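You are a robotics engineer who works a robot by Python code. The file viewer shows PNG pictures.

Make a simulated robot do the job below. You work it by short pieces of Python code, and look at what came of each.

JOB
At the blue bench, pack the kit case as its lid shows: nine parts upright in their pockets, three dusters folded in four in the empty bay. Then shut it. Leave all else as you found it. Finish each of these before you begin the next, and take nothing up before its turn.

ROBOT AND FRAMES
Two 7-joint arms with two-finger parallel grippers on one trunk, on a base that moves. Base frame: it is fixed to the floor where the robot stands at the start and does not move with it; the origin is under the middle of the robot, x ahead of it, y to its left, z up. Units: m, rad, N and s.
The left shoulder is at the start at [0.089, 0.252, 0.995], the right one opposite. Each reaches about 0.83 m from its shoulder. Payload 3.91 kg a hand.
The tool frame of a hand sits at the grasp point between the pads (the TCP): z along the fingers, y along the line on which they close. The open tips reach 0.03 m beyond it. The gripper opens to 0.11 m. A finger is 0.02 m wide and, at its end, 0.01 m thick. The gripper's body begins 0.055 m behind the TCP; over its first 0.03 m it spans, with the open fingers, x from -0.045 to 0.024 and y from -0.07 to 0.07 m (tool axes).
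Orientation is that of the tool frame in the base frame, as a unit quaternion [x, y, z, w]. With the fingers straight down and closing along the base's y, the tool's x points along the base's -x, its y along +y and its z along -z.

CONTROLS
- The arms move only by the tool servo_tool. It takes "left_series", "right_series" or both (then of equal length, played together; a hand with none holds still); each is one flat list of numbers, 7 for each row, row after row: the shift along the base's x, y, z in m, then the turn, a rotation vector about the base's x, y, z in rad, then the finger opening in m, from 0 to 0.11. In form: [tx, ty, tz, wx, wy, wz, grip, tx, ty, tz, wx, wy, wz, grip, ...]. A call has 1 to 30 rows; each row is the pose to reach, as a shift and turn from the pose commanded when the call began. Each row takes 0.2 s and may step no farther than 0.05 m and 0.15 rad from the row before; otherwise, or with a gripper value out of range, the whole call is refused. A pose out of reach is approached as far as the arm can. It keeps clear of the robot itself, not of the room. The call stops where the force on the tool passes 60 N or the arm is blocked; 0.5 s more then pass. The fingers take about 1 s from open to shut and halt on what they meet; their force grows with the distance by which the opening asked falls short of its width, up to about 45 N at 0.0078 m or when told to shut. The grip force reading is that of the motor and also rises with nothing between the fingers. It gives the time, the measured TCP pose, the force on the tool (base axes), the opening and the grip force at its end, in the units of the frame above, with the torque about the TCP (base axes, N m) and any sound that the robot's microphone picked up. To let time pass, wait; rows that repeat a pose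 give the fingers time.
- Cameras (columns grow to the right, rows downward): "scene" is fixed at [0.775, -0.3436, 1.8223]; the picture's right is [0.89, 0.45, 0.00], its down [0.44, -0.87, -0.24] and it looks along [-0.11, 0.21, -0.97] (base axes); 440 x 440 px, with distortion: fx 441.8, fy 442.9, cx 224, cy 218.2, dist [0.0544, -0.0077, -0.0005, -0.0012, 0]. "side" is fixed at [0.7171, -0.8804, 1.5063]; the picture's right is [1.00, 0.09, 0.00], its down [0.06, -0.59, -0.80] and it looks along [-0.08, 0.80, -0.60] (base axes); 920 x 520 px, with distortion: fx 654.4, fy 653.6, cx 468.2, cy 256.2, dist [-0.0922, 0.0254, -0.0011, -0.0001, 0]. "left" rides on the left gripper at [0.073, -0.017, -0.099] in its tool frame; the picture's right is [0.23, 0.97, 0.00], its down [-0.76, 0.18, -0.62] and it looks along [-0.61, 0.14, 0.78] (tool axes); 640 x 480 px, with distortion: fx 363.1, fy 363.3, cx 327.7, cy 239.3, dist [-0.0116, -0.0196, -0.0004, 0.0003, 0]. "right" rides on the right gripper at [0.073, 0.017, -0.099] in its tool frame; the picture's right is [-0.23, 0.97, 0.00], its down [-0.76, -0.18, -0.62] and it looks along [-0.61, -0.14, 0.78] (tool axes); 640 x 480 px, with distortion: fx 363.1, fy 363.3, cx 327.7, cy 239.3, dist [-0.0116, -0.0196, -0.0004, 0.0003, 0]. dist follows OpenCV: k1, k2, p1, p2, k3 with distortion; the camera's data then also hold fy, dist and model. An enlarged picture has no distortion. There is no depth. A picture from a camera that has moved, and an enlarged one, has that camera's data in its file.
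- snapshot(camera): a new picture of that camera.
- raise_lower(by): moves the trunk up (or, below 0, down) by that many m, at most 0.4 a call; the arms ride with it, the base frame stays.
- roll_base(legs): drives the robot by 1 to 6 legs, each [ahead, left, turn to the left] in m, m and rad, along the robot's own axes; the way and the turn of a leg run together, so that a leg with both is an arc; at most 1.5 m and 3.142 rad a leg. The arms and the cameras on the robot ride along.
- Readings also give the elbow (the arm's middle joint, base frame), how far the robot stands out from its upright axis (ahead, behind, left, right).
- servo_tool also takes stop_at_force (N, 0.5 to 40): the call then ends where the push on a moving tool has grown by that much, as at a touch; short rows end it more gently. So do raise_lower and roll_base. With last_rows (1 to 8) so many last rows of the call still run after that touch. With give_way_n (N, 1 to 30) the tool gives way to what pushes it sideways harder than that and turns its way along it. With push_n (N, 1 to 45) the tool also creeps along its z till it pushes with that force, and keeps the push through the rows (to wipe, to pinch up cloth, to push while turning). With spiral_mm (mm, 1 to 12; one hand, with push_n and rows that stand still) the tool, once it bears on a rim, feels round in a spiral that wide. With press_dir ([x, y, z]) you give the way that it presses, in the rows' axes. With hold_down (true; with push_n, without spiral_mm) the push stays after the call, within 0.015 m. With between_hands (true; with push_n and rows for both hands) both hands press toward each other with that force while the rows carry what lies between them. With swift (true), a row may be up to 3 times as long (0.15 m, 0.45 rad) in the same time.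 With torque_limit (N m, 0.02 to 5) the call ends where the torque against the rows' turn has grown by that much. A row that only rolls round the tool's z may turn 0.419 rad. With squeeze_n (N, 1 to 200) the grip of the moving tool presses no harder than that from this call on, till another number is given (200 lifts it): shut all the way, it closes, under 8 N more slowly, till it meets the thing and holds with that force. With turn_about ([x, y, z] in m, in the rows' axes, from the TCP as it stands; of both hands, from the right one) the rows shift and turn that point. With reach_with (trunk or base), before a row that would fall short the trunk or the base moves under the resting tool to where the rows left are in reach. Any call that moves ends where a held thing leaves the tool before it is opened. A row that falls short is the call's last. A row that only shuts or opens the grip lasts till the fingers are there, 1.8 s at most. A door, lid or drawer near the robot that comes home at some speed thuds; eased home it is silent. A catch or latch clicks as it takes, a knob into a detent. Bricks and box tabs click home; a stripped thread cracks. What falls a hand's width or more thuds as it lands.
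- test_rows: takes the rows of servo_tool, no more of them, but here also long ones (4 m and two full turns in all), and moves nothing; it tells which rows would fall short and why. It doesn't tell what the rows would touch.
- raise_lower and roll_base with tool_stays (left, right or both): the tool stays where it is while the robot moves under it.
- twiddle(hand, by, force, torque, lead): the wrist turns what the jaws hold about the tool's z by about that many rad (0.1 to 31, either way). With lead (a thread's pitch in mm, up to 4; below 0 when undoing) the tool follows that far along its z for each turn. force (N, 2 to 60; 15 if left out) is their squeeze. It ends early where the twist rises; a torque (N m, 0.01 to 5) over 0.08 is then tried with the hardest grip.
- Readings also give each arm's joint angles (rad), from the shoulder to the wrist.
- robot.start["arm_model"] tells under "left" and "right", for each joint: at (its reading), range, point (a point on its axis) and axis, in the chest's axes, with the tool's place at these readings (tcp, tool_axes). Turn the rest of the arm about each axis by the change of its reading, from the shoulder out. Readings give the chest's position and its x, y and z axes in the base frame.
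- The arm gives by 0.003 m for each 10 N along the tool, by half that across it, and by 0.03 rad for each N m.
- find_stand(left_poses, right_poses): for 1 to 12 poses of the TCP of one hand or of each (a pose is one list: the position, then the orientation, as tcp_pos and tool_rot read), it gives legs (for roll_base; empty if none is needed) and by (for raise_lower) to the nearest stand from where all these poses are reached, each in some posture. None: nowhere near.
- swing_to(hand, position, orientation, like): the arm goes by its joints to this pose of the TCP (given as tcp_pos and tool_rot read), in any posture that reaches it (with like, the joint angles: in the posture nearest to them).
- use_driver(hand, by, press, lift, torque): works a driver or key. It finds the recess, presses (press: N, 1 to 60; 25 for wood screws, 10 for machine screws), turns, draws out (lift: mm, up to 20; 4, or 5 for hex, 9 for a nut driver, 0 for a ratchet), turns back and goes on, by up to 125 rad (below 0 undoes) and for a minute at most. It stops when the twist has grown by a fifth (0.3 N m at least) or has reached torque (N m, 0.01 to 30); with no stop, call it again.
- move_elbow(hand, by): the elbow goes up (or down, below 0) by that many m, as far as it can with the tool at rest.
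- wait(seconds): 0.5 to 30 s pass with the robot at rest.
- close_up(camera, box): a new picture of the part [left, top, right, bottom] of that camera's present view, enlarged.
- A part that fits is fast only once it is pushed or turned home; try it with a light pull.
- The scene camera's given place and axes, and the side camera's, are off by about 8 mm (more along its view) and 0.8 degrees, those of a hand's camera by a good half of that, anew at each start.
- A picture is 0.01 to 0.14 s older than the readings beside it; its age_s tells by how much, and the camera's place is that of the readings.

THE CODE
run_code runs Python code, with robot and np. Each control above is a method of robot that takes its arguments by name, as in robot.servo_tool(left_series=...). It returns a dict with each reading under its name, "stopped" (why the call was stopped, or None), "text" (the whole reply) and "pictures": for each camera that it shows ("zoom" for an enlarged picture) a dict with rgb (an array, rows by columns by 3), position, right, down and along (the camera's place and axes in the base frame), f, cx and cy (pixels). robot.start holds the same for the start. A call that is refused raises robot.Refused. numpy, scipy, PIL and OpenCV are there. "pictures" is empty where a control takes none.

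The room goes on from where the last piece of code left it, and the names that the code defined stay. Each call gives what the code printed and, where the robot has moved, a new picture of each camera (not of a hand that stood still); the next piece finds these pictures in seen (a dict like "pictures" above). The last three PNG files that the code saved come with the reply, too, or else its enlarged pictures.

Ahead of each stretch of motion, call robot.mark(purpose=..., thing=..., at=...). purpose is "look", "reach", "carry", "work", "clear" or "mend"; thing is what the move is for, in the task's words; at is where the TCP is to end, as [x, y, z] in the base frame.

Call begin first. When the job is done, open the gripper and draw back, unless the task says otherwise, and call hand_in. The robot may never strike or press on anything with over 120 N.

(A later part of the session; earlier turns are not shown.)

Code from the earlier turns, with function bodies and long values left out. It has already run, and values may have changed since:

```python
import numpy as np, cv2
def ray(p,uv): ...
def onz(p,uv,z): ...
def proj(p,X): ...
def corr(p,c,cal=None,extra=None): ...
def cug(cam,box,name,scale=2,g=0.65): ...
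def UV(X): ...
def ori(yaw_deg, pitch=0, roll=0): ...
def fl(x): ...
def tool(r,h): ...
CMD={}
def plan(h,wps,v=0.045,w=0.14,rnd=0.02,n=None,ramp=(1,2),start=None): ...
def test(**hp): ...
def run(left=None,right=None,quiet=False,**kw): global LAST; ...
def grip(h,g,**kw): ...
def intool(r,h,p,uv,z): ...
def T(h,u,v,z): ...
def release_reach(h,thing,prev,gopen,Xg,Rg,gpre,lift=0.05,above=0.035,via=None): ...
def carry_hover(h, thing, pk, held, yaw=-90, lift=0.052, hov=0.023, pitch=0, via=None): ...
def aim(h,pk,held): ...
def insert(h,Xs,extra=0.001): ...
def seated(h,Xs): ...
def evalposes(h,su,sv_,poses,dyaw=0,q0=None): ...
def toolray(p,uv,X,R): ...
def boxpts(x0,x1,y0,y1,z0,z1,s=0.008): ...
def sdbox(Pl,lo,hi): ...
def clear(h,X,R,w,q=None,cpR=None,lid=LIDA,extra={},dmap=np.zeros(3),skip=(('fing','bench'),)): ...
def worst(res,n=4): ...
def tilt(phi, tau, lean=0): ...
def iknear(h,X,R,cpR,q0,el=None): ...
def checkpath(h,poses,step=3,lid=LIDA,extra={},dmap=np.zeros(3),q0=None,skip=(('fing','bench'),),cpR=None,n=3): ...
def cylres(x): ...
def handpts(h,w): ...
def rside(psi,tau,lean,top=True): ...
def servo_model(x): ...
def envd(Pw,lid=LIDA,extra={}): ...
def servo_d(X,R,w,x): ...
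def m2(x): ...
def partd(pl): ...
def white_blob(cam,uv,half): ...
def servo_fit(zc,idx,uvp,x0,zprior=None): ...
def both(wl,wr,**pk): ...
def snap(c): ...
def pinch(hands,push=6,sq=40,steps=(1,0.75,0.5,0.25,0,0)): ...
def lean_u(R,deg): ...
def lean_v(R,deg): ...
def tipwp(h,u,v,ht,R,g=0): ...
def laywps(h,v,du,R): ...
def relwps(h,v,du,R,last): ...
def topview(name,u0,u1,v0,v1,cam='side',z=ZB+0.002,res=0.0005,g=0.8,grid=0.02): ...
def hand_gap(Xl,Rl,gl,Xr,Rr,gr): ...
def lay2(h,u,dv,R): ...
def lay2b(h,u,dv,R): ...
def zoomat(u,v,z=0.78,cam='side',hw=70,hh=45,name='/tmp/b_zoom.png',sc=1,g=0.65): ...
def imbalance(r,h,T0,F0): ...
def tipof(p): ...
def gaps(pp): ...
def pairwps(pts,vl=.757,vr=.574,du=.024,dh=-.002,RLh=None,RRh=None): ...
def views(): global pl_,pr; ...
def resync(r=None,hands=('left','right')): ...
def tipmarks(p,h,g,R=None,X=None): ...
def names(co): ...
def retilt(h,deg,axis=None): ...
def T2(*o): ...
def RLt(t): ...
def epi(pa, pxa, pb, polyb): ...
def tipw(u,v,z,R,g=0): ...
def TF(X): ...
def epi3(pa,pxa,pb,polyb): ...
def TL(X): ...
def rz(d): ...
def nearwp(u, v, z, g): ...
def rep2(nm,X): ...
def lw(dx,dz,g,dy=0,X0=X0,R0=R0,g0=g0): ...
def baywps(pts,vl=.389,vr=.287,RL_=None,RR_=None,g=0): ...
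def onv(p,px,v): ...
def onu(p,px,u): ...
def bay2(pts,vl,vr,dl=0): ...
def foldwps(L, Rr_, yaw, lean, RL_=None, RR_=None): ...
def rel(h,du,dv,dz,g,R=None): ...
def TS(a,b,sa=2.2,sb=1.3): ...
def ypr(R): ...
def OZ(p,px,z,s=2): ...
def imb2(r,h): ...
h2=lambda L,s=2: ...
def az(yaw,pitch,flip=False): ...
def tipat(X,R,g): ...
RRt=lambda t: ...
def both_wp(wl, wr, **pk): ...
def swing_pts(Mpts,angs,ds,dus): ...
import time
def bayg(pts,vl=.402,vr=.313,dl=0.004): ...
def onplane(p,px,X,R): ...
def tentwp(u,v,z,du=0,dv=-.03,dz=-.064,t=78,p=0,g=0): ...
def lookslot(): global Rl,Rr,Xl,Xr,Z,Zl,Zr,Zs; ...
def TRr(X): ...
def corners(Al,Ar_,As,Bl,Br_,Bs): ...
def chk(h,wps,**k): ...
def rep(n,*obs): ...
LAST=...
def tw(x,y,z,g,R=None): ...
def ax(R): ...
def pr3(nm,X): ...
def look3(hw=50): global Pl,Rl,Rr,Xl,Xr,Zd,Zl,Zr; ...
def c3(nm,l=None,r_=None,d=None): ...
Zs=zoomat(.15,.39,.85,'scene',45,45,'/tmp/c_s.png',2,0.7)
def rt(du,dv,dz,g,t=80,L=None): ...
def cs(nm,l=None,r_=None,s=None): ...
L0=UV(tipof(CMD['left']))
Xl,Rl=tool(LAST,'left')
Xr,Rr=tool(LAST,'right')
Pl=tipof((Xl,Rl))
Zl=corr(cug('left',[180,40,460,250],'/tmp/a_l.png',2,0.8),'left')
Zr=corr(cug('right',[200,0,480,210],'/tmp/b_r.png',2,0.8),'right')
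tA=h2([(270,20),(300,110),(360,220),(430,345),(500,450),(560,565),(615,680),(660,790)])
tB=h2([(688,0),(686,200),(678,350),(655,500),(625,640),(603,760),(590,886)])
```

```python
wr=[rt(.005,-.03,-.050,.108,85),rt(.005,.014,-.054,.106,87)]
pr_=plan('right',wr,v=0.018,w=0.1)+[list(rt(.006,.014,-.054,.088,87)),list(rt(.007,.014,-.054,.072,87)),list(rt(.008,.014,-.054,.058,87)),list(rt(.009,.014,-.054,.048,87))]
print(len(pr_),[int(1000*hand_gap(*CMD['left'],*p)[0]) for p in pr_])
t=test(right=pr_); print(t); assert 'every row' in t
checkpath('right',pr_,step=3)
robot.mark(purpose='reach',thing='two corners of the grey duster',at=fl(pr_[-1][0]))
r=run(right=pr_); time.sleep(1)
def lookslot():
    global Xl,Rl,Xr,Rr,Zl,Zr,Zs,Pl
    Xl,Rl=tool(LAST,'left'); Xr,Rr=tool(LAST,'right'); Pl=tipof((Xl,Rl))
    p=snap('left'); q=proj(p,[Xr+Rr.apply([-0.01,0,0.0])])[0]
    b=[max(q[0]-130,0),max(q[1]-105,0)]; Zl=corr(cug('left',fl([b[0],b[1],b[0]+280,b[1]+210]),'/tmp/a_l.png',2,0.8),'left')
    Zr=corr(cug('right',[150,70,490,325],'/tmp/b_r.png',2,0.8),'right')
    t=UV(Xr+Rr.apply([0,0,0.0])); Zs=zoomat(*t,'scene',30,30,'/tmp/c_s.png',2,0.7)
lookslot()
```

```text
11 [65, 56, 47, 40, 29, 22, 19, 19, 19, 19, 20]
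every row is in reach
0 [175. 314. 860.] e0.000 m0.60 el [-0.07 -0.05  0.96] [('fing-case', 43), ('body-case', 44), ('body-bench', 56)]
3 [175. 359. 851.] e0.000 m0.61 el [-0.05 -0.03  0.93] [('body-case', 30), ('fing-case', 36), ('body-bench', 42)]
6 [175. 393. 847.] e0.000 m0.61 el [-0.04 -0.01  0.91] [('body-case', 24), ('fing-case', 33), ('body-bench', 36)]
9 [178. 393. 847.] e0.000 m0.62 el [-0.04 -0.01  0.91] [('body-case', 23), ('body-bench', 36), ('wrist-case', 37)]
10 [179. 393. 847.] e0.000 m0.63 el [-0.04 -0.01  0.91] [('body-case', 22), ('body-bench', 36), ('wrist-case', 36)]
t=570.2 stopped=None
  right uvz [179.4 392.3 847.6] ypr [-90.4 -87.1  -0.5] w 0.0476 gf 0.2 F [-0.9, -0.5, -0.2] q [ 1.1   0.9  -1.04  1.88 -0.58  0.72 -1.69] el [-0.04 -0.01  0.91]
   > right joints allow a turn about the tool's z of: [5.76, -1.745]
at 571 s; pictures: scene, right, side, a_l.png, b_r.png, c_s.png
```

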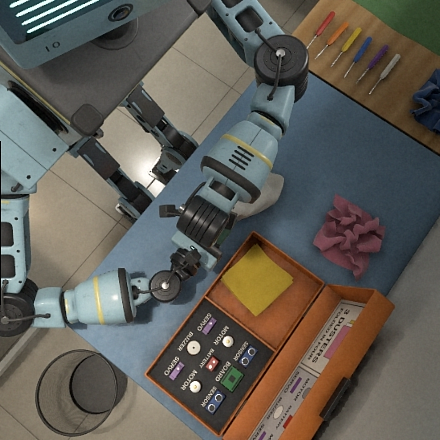

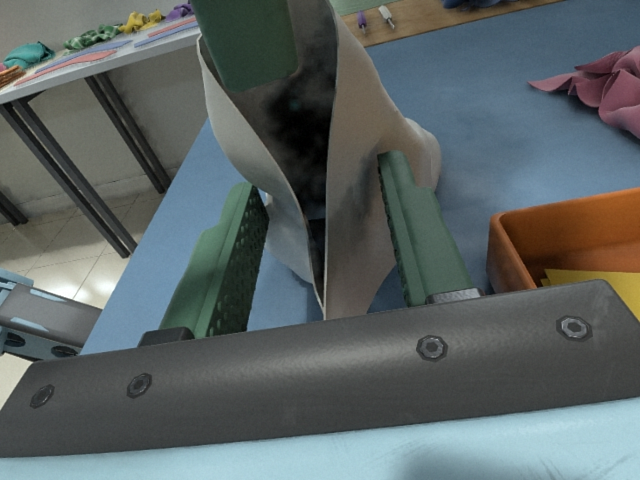

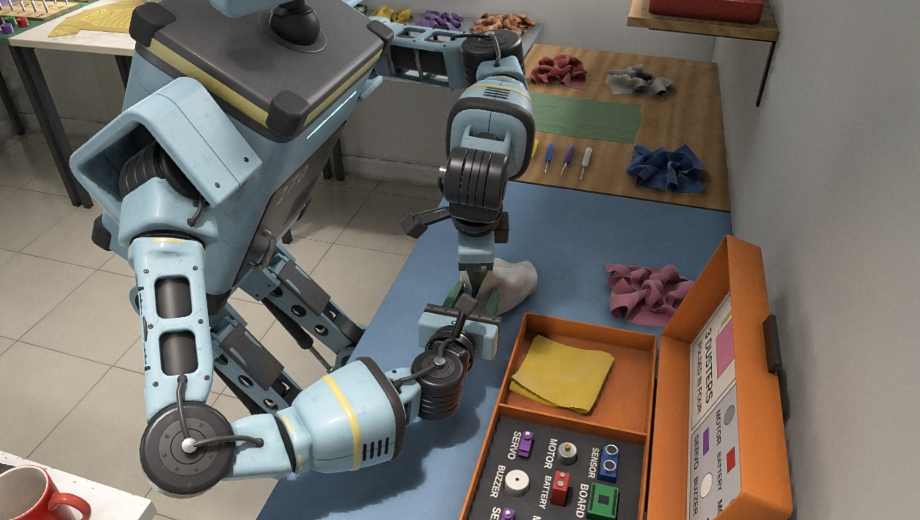

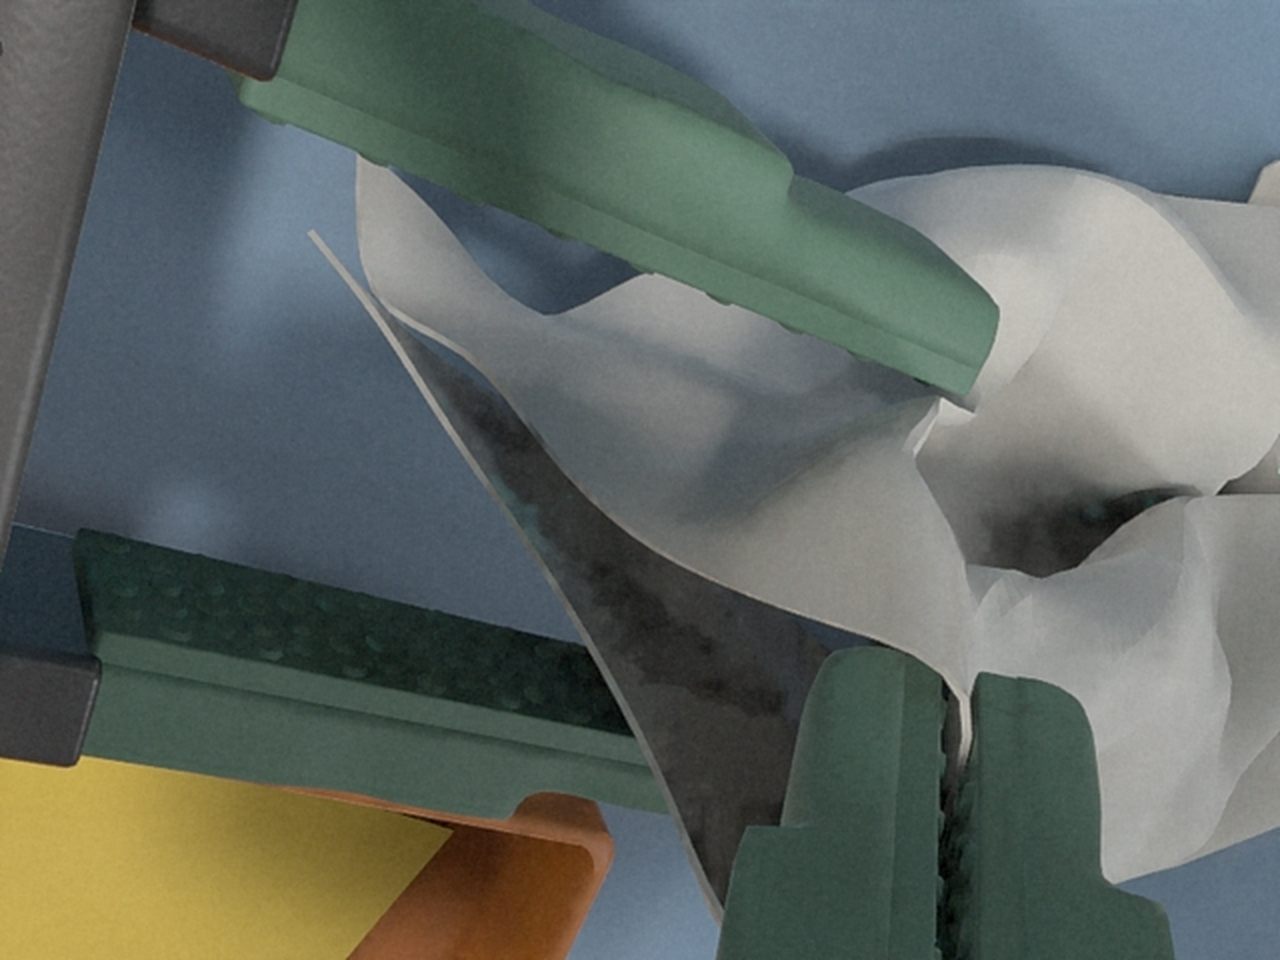

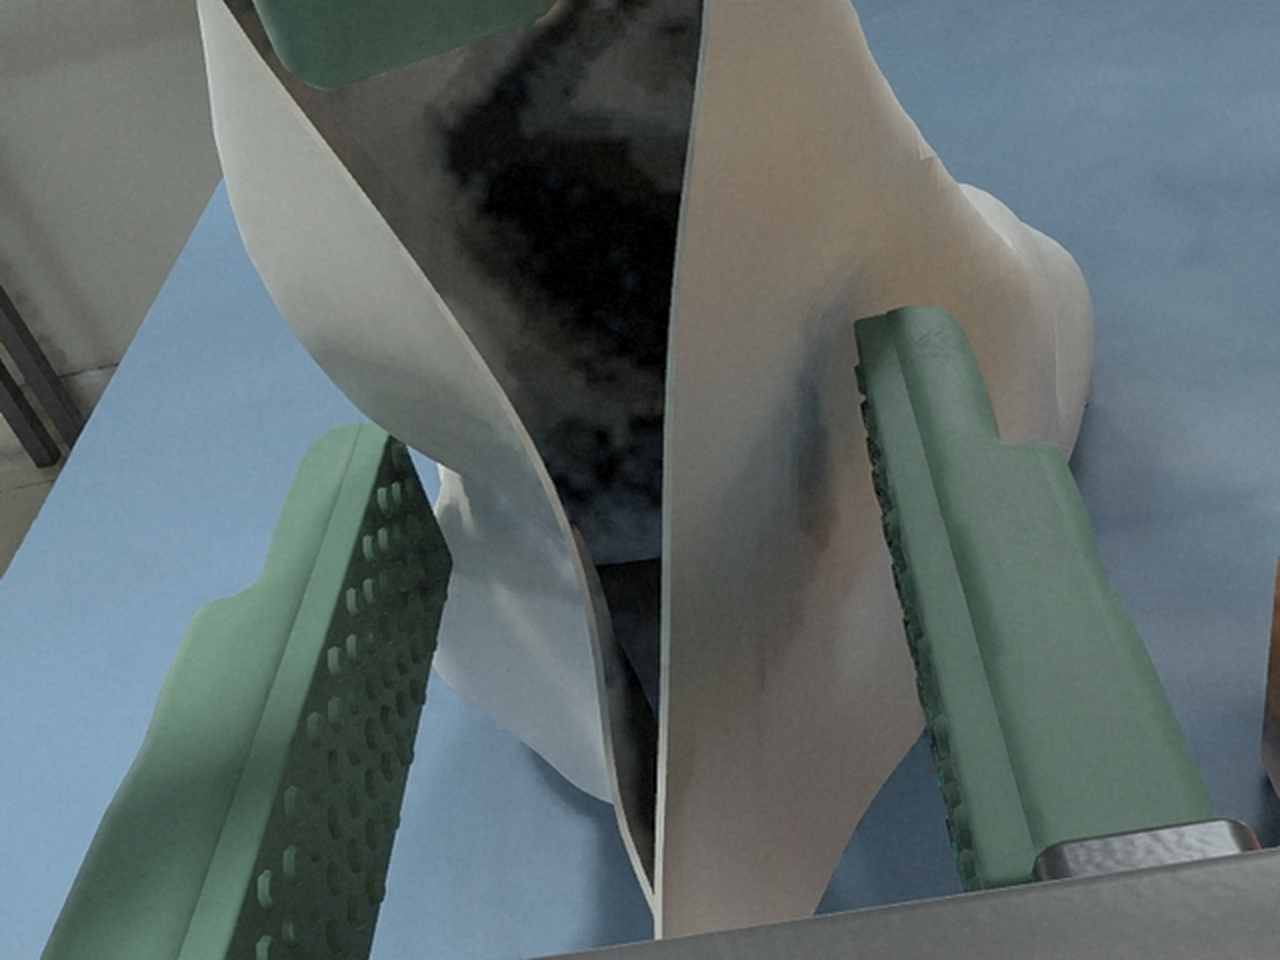

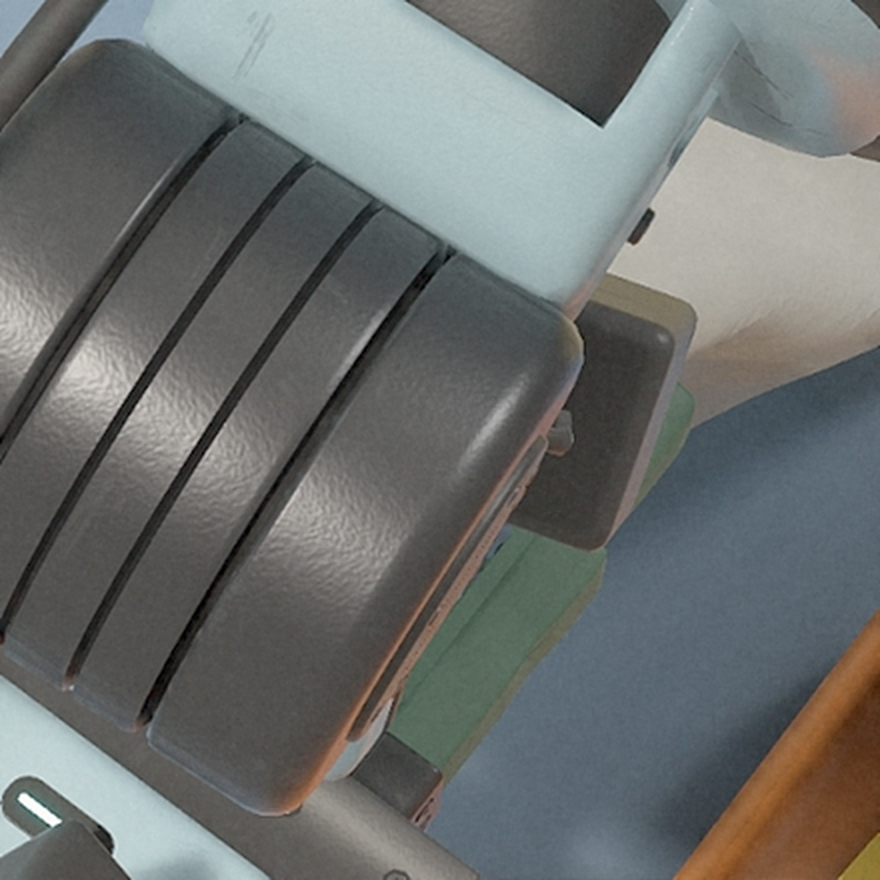

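```python
def onR(px,y,p=None): 
    q=onplane(p or Zl,(px[0]/2,px[1]/2),Xr+Rr.apply([0,y/1000,0]),Rr); q[1]=y; return q
tB=h2([(706,0),(684,200),(670,400),(663,600),(660,800),(659,930),(657,1100)])
for p in h2([(715,900),(650,760),(590,650),(520,530),(450,430),(390,340),(312,232)]): X=epi3(Zl,p,Zr,tB); print('B',TRr(X))
tA=h2([(222,0),(330,150),(440,300),(520,430),(570,535),(600,660),(615,810),(655,920),(680,1000)])
for p in h2([(950,680),(860,635),(740,590),(620,525),(540,440),(470,355),(385,305)]): X=epi3(Zl,p,Zr,tA); print('A',TRr(X))
for y in (-10,-6,-2,2): print(y,onR((360,150),y),onR((312,232),y))
```

```text
B [43.3 16.   2.1]
B [28.2 10.9 -2.1]
B [15.5  7.1 -6.2]
B [  0.3   3.1 -11.2]
B [-12.4  -0.1 -16.9]
B [-24.8  -3.1 -21.8]
B [-39.2  -6.8 -28.5]
A [ 53.7 -17.3   5.5]
A [ 39.9 -13.    5. ]
A [24.  -7.2  1.3]
A [ 6.9 -3.2 -4.4]
A [-7.3 -4.  -9.6]
A [-23.2  -5.  -13.8]
A [-34.6  -3.5 -20.5]
-10 [-69.  -10.  -18.8] [-29.  -10.  -31.3]
-6 [-85.7  -6.  -14.5] [-42.6  -6.  -27.9]
-2 [-102.3   -2.   -10.2] [-56.3  -2.  -24.5]
2 [-119.     2.    -5.9] [-70.    2.  -21.1]
at 571 s; pictures: none, as the robot has not moved
```

```python
rows=[list(rt(.010,.013,-.055,.040,87)),list(rt(.011,.012,-.056,.032,87)),list(rt(.012,.011,-.057,.025,87))]
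r=run(right=rows); time.sleep(1)
lookslot()
Zd=zoomat(.18,.37,.83,'side',40,32,'/tmp/c_s.png',1.3,0.7)
```

```text
t=571.9 stopped=None
  right uvz [181.8 389.1 844.6] ypr [-88.3 -87.2   1.6] w 0.0241 gf 0.0 F [-0.7, -0.3, -0.4] q [ 1.09  0.89 -1.03  1.87 -0.57  0.73 -1.7 ] el [-0.04 -0.01  0.91]
   > right joints allow a turn about the tool's z of: [5.76, -1.745]
at 572 s; pictures: scene, right, side, a_l.png, b_r.png, c_s.png
```

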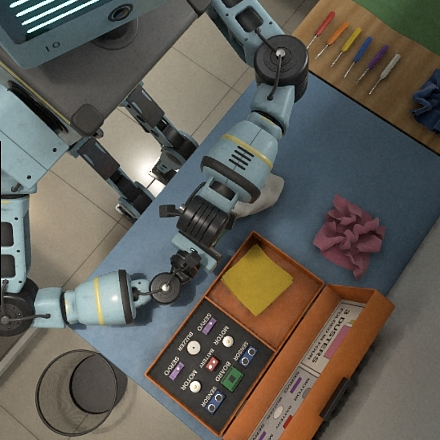

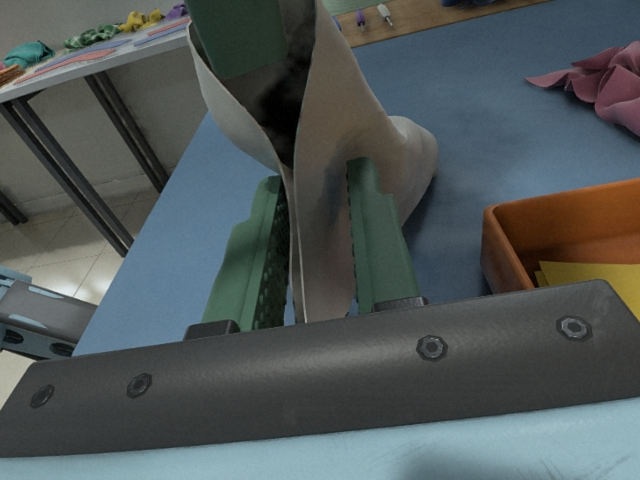

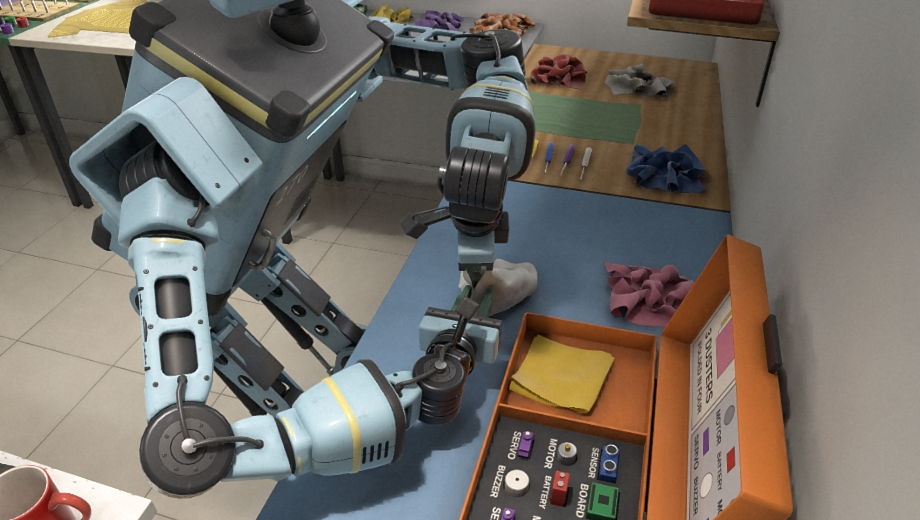

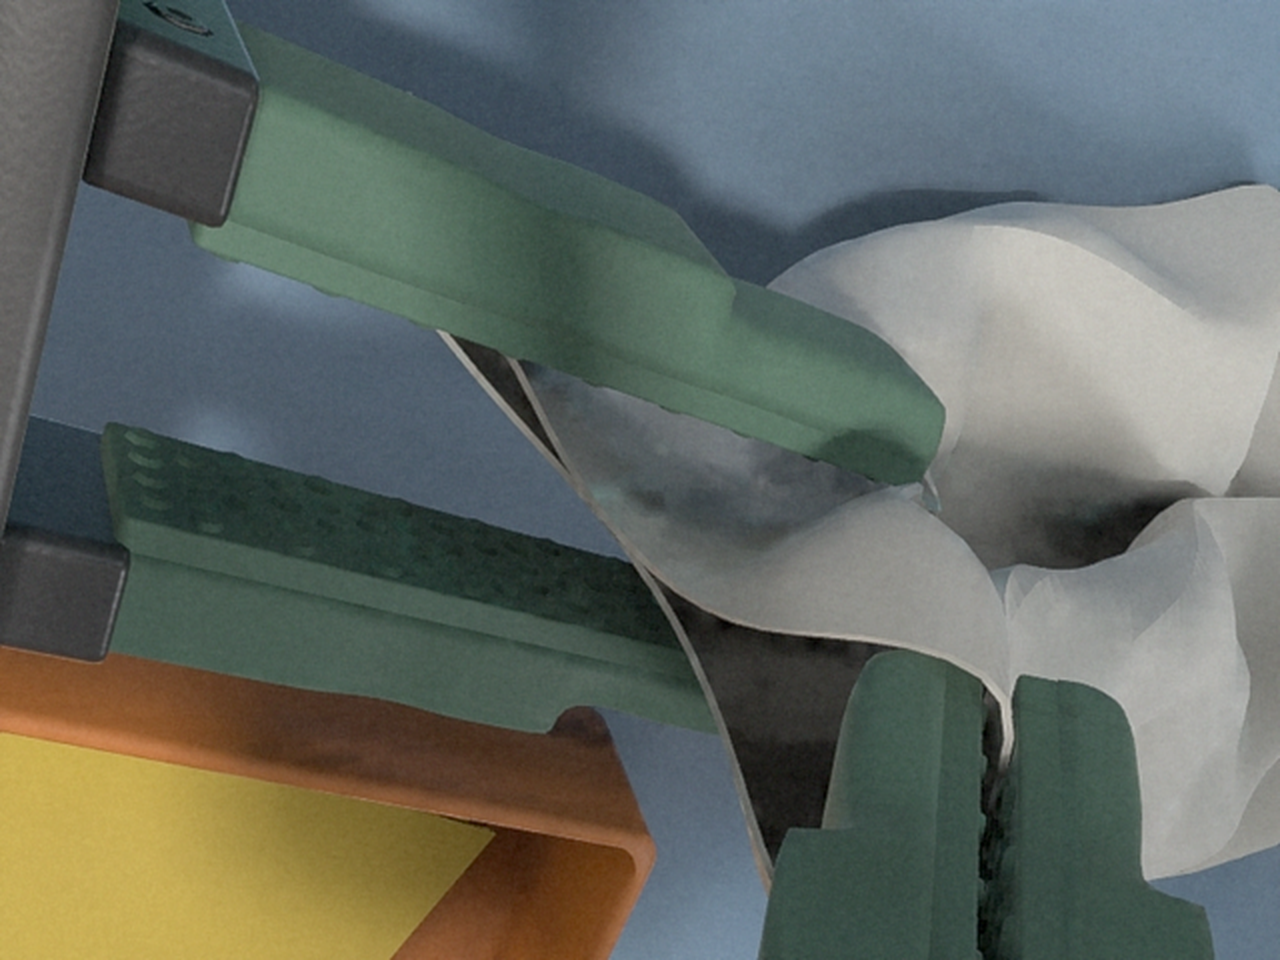

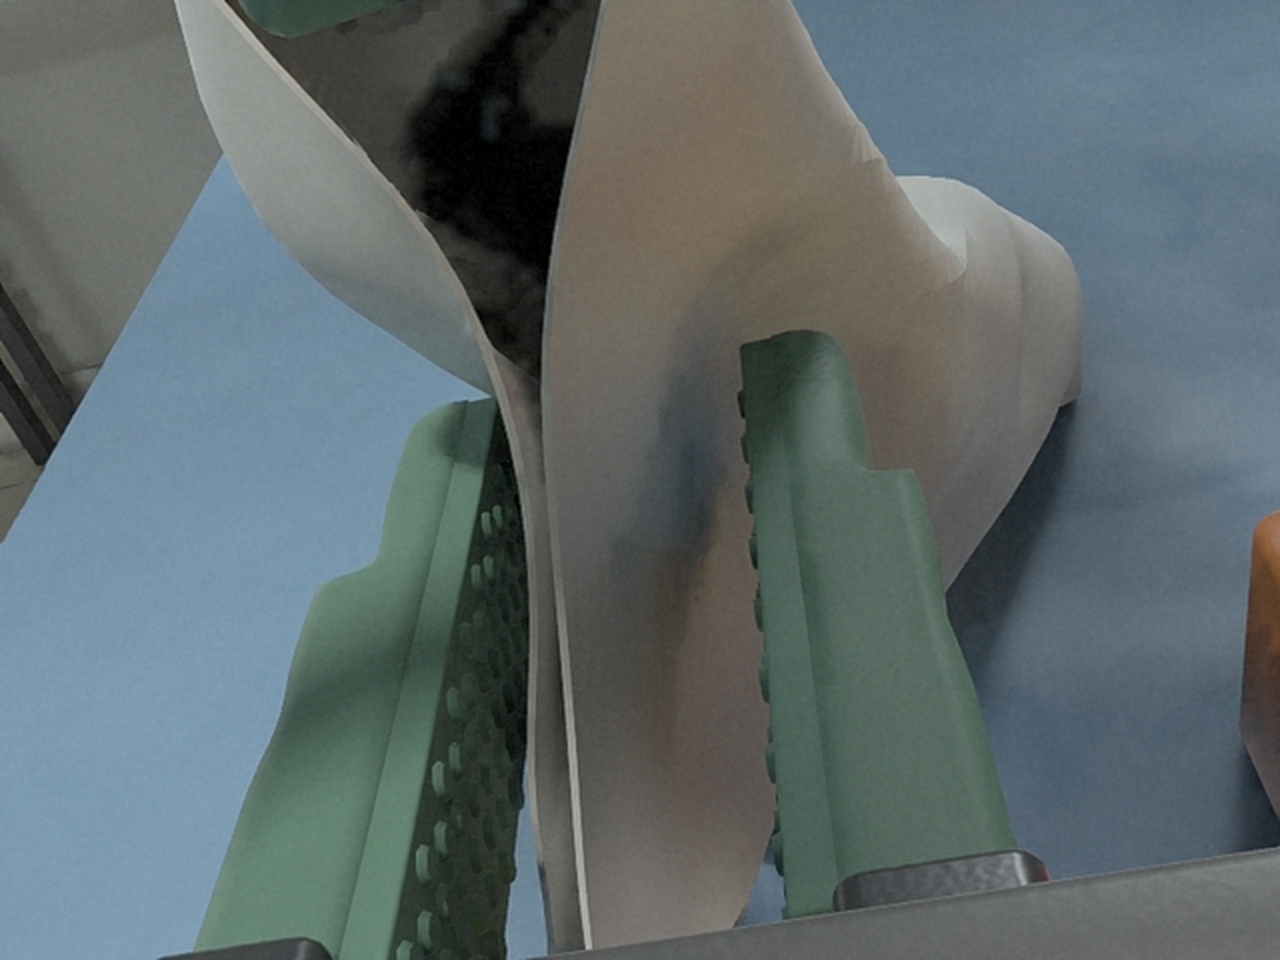

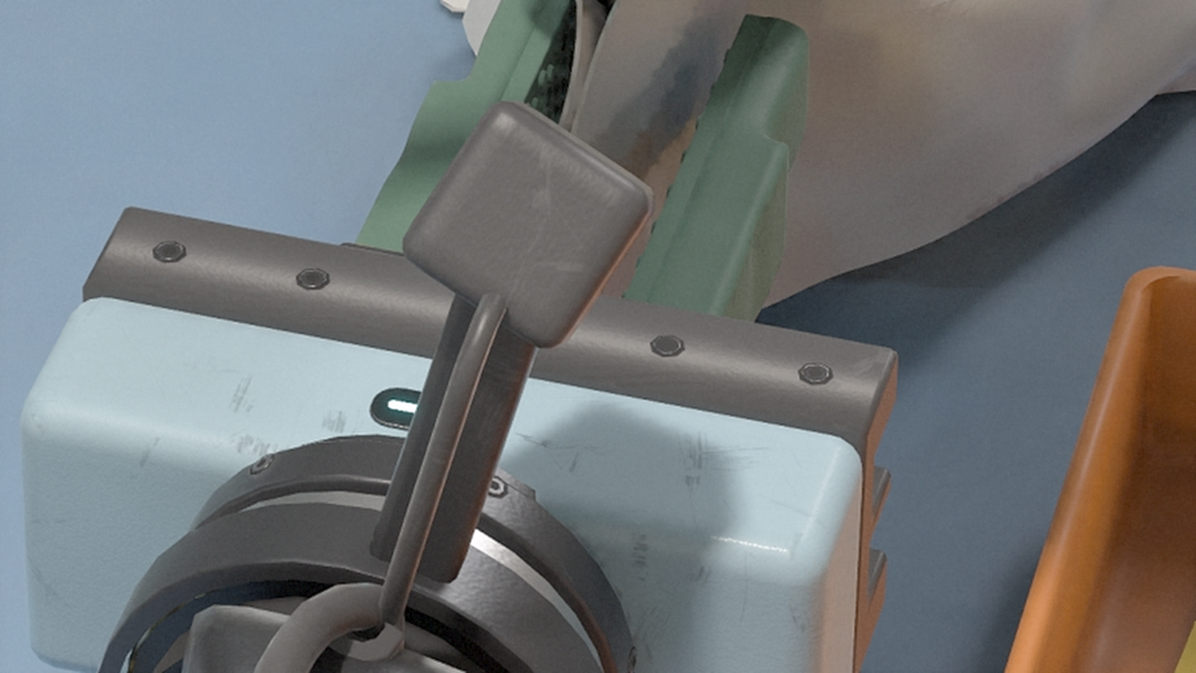

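```python
tB=h2([(601,0),(570,150),(548,280),(542,400),(552,550),(568,720),(589,948),(600,1100)])
for p in h2([(770,880),(720,730),(680,630),(630,555),(560,468),(500,400),(440,332)]): X=epi3(Zl,p,Zr,tB); print('B',TRr(X))
tA=h2([(222,0),(330,125),(420,225),(480,330),(510,430),(527,530),(530,700),(535,810),(550,950),(560,1100)])
for p in h2([(960,665),(860,640),(740,622),(660,580),(600,505),(560,455),(535,405),(512,360)]): X=epi3(Zl,p,Zr,tA); print('A',TRr(X))
```

```text
B [47.9  9.8  4.3]
B [34.3  2.8  0.7]
B [23.6 -1.3 -1.9]
B [14.2 -3.5 -5.3]
B [  2.3  -5.5 -10.3]
B [ -7.4  -6.9 -14.9]
B [-17.1  -8.4 -19.7]
A [ 51.3 -17.9   9.3]
A [ 37.5 -11.5   8.1]
A [29.2 -6.3  0.6]
A [21.4 -4.8 -4.8]
A [10.4 -6.1 -8.5]
A [  4.3  -7.6 -11.6]
A [ -2.3  -9.3 -13.2]
A [ -8.8 -10.9 -14.7]
at 572 s; pictures: none, as the robot has not moved
```

```python
Rl0=CMD['left'][1]
La=L0+np.array([0,0,0.002]); Lb=L0+np.array([0,.002,.009]); Lc=L0+np.array([0,.006,.017])
wl=[tipw(*La,Rl0),tipw(*Lb,Rl0),tipw(*Lc,Rl0)]
wr=[rt(.013,.008,-.060,.014,87,La),rt(.013,-.002,-.070,.011,86,Lb),rt(.012,-.014,-.078,.010,85,Lc)]
pp=both_wp(wl,wr,v=0.005,w=0.06,sm=0.4)
print(len(pp['left']),gaps(pp),[round(p[2],4) for p in pp['right']]); t=test(**pp); print(t); assert 'every row' in t
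checkpath('right',pp['right'],step=40)
r=run(**pp); L0=UV(tipof(CMD['left'])); time.sleep(1)
lookslot()
```

```text
6 [(28, 61), (34, 65), (39, 70), (44, 74), (49, 78), (51, 80)] [0.0156, 0.0127, 0.0111, 0.0106, 0.0102, 0.01]
every row is in reach
0 [183. 387. 844.] e0.000 m0.65 el [-0.04 -0.01  0.91] [('body-case', 18), ('wrist-case', 31), ('body-bench', 32)]
5 [182. 371. 841.] e0.000 m0.64 el [-0.04 -0.02  0.92] [('body-case', 18), ('body-bench', 32), ('wrist-case', 34)]
t=574.0 stopped=None
  left uvz [173.3 400.6 940.9] ypr [16.6 -0.3 22.9] w 0.0018 gf 45.4 F [1.8, -0.2, -1.8] q [ 2.27 -0.23 -1.69  1.28 -1.28  1.86 -1.35] el [0.14 0.63 1.14]
  right uvz [182.2 370.4 841.5] ypr [-86.8 -85.    3.1] w 0.0101 gf 0.0 F [-0.9, -0.4, 0.0] q [ 1.1   0.94 -1.03  1.87 -0.58  0.76 -1.69] el [-0.04 -0.02  0.92]
   > left joints allow a turn about the tool's z of: [1.571, 0.0] | right joints allow a turn about the tool's z of: [5.76, -1.745]
at 574 s; pictures: scene, right, left, side, a_l.png, b_r.png, c_s.png
```

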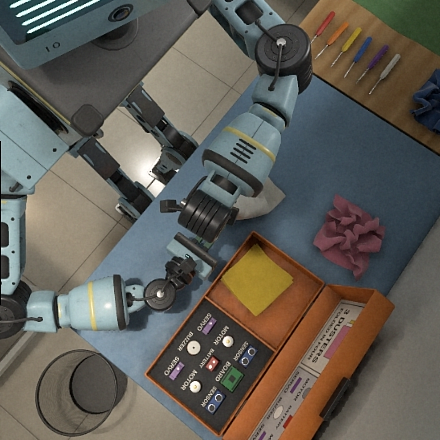

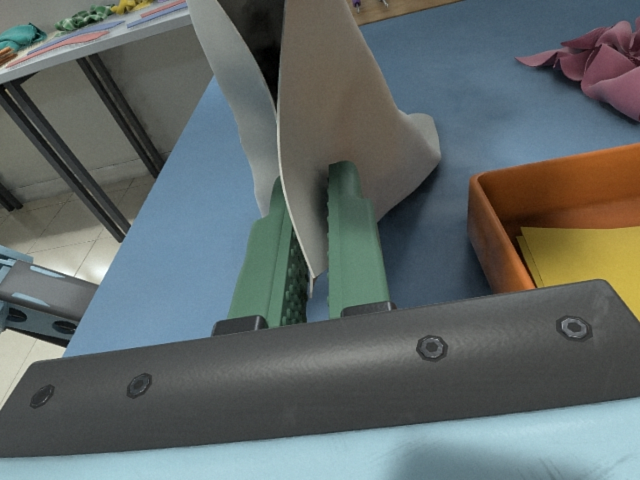

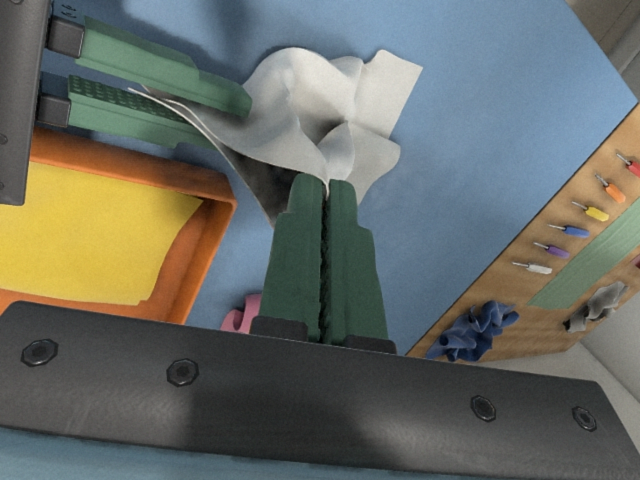

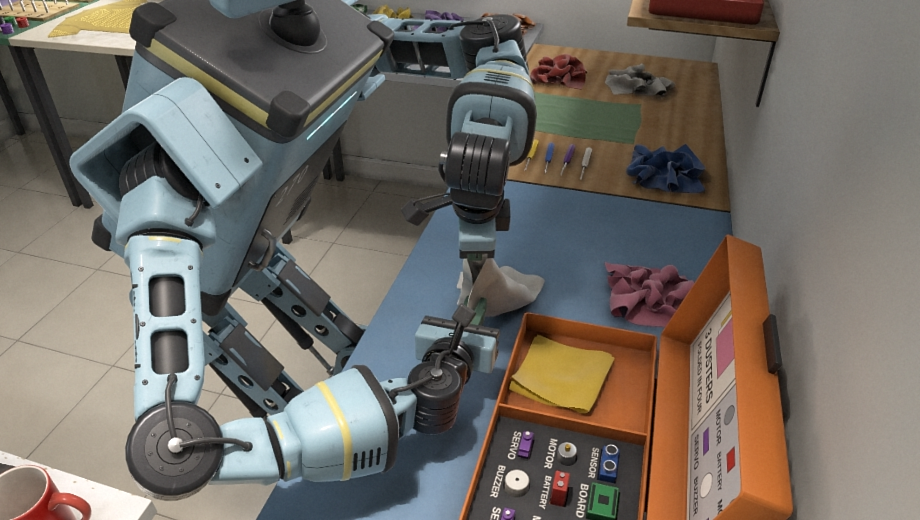

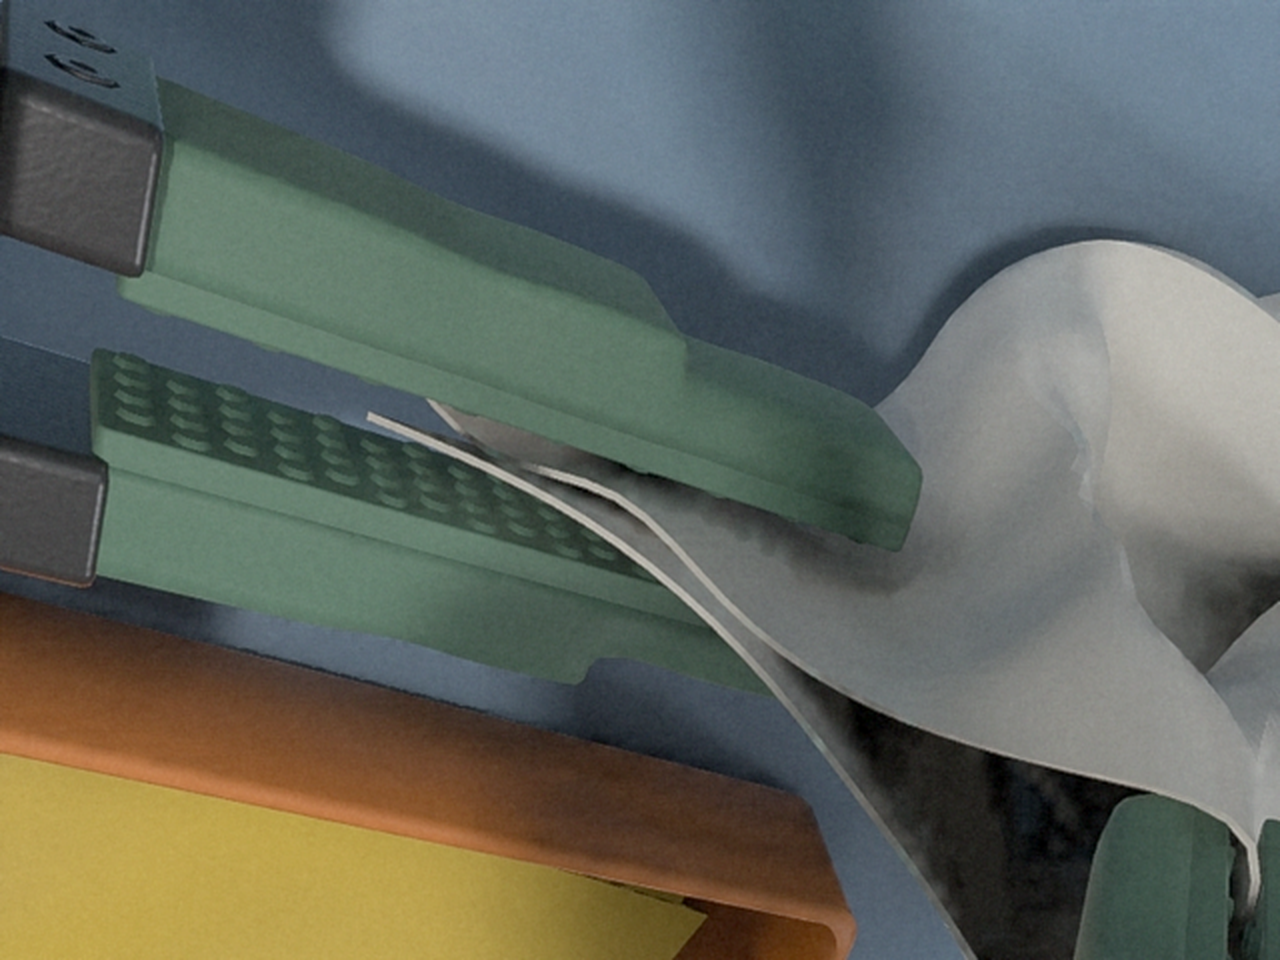

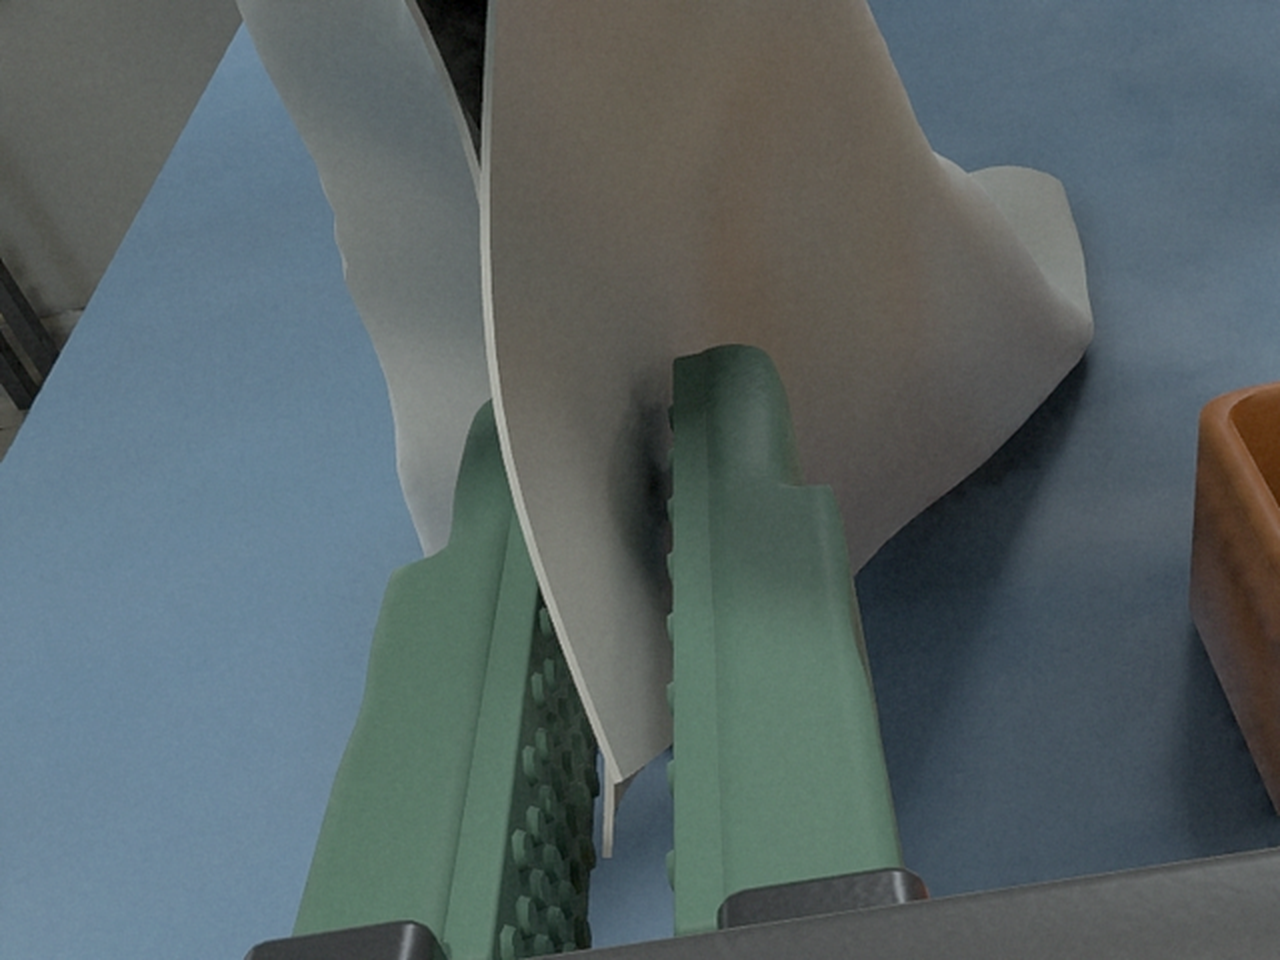

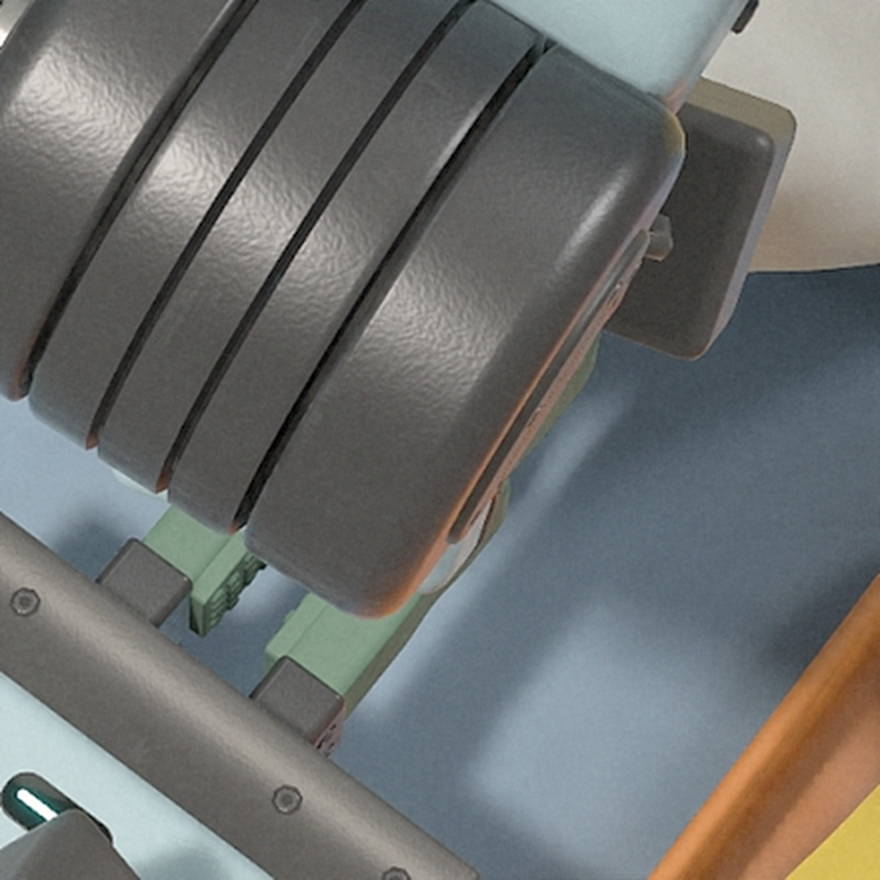

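```python
cs('B',(368,415),(620,780))
tB=h2([(491,0),(484,150),(485,280),(497,400),(530,560),(570,670),(620,780)])
for p in h2([(950,925),(850,785),(760,680),(680,595),(580,520),(480,462)]): X=epi3(Zl,p,Zr,tB); print('B',TRr(X))
tA=h2([(410,0),(450,90),(478,170),(490,280),(500,400),(530,540),(570,650),(605,750),(609,800),(607,855)])
for p in h2([(1000,750),(880,710),(780,650),(700,575),(620,497),(530,468),(465,436),(430,400)]): X=epi3(Zl,p,Zr,tA); print('A',TRr(X),np.round(proj(Zr,[X])[0]*2))
for y in (-4,-3,-2): print(y,onR((607,855),y,Zr))
o,d=ray(Zr,(607/2,855/2))
for s in np.arange(.095,.125,.005): print(TRr(o+s*d),np.round(proj(Zl,[o+s*d])[0]*2))
```

```text
B rel left tip [ 10. -66. -74.] 100 in right [ -1.5  -1.7 -25.6] [0.0017, 0.0017]
B [50.7  4.4 21.1]
B [47.1  0.4 10.9]
B [35.8 -2.9  3.8]
B [25.4 -4.8 -2.2]
B [14.4 -5.1 -9.8]
B [  2.   -3.3 -16.9]
A [47.4 -7.7 23.8] [414.  -5.]
A [40.7 -5.1 14.1] [454. 103.]
A [31.4 -4.5  6.5] [486. 245.]
A [21.6 -5.9  0.4] [499. 388.]
A [ 7.9 -6.3 -4.9] [536. 557.]
A [  1.8  -4.2 -12.2] [573. 660.]
A [ -4.9  -3.  -17.2] [605. 756.]
A [ -9.8  -3.9 -20.2] [608. 822.]
-4 [-10.2  -4.  -23.5]
-3 [ -7.   -3.  -26.6]
-2 [ -3.7  -2.  -29.7]
[  3.6   0.3 -36.6] [249. 434.]
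[  0.1  -0.8 -33.2] [289. 421.]
[ -3.5  -1.9 -29.9] [327. 408.]
[ -7.   -3.  -26.6] [363. 396.]
[-10.6  -4.1 -23.2] [398. 385.]
[-14.1  -5.2 -19.9] [431. 374.]
at 574 s; pictures: none, as the robot has not moved
```

```python
wr=[rt(.0115,-.019,-.080,.014,83),rt(.011,-.033,-.083,.013,76)]
pr_=plan('right',wr,v=0.006,w=0.05)
print(len(pr_)); t=test(right=pr_); assert 'every row' in t
r=run(right=pr_); time.sleep(1)
lookslot()
```

```text
5
t=575.3 stopped=None
  right uvz [180.7 351.4 840.7] ypr [-90.5 -75.9  -0.5] w 0.0129 gf 0.1 F [-0.9, -0.4, -0.2] q [ 1.21  1.03 -1.11  1.93 -0.71  0.73 -1.52] el [-0.04 -0.04  0.95]
   > right joints allow a turn about the tool's z of: [5.585, -1.745]
at 575 s; pictures: scene, right, side, a_l.png, b_r.png, c_s.png
```

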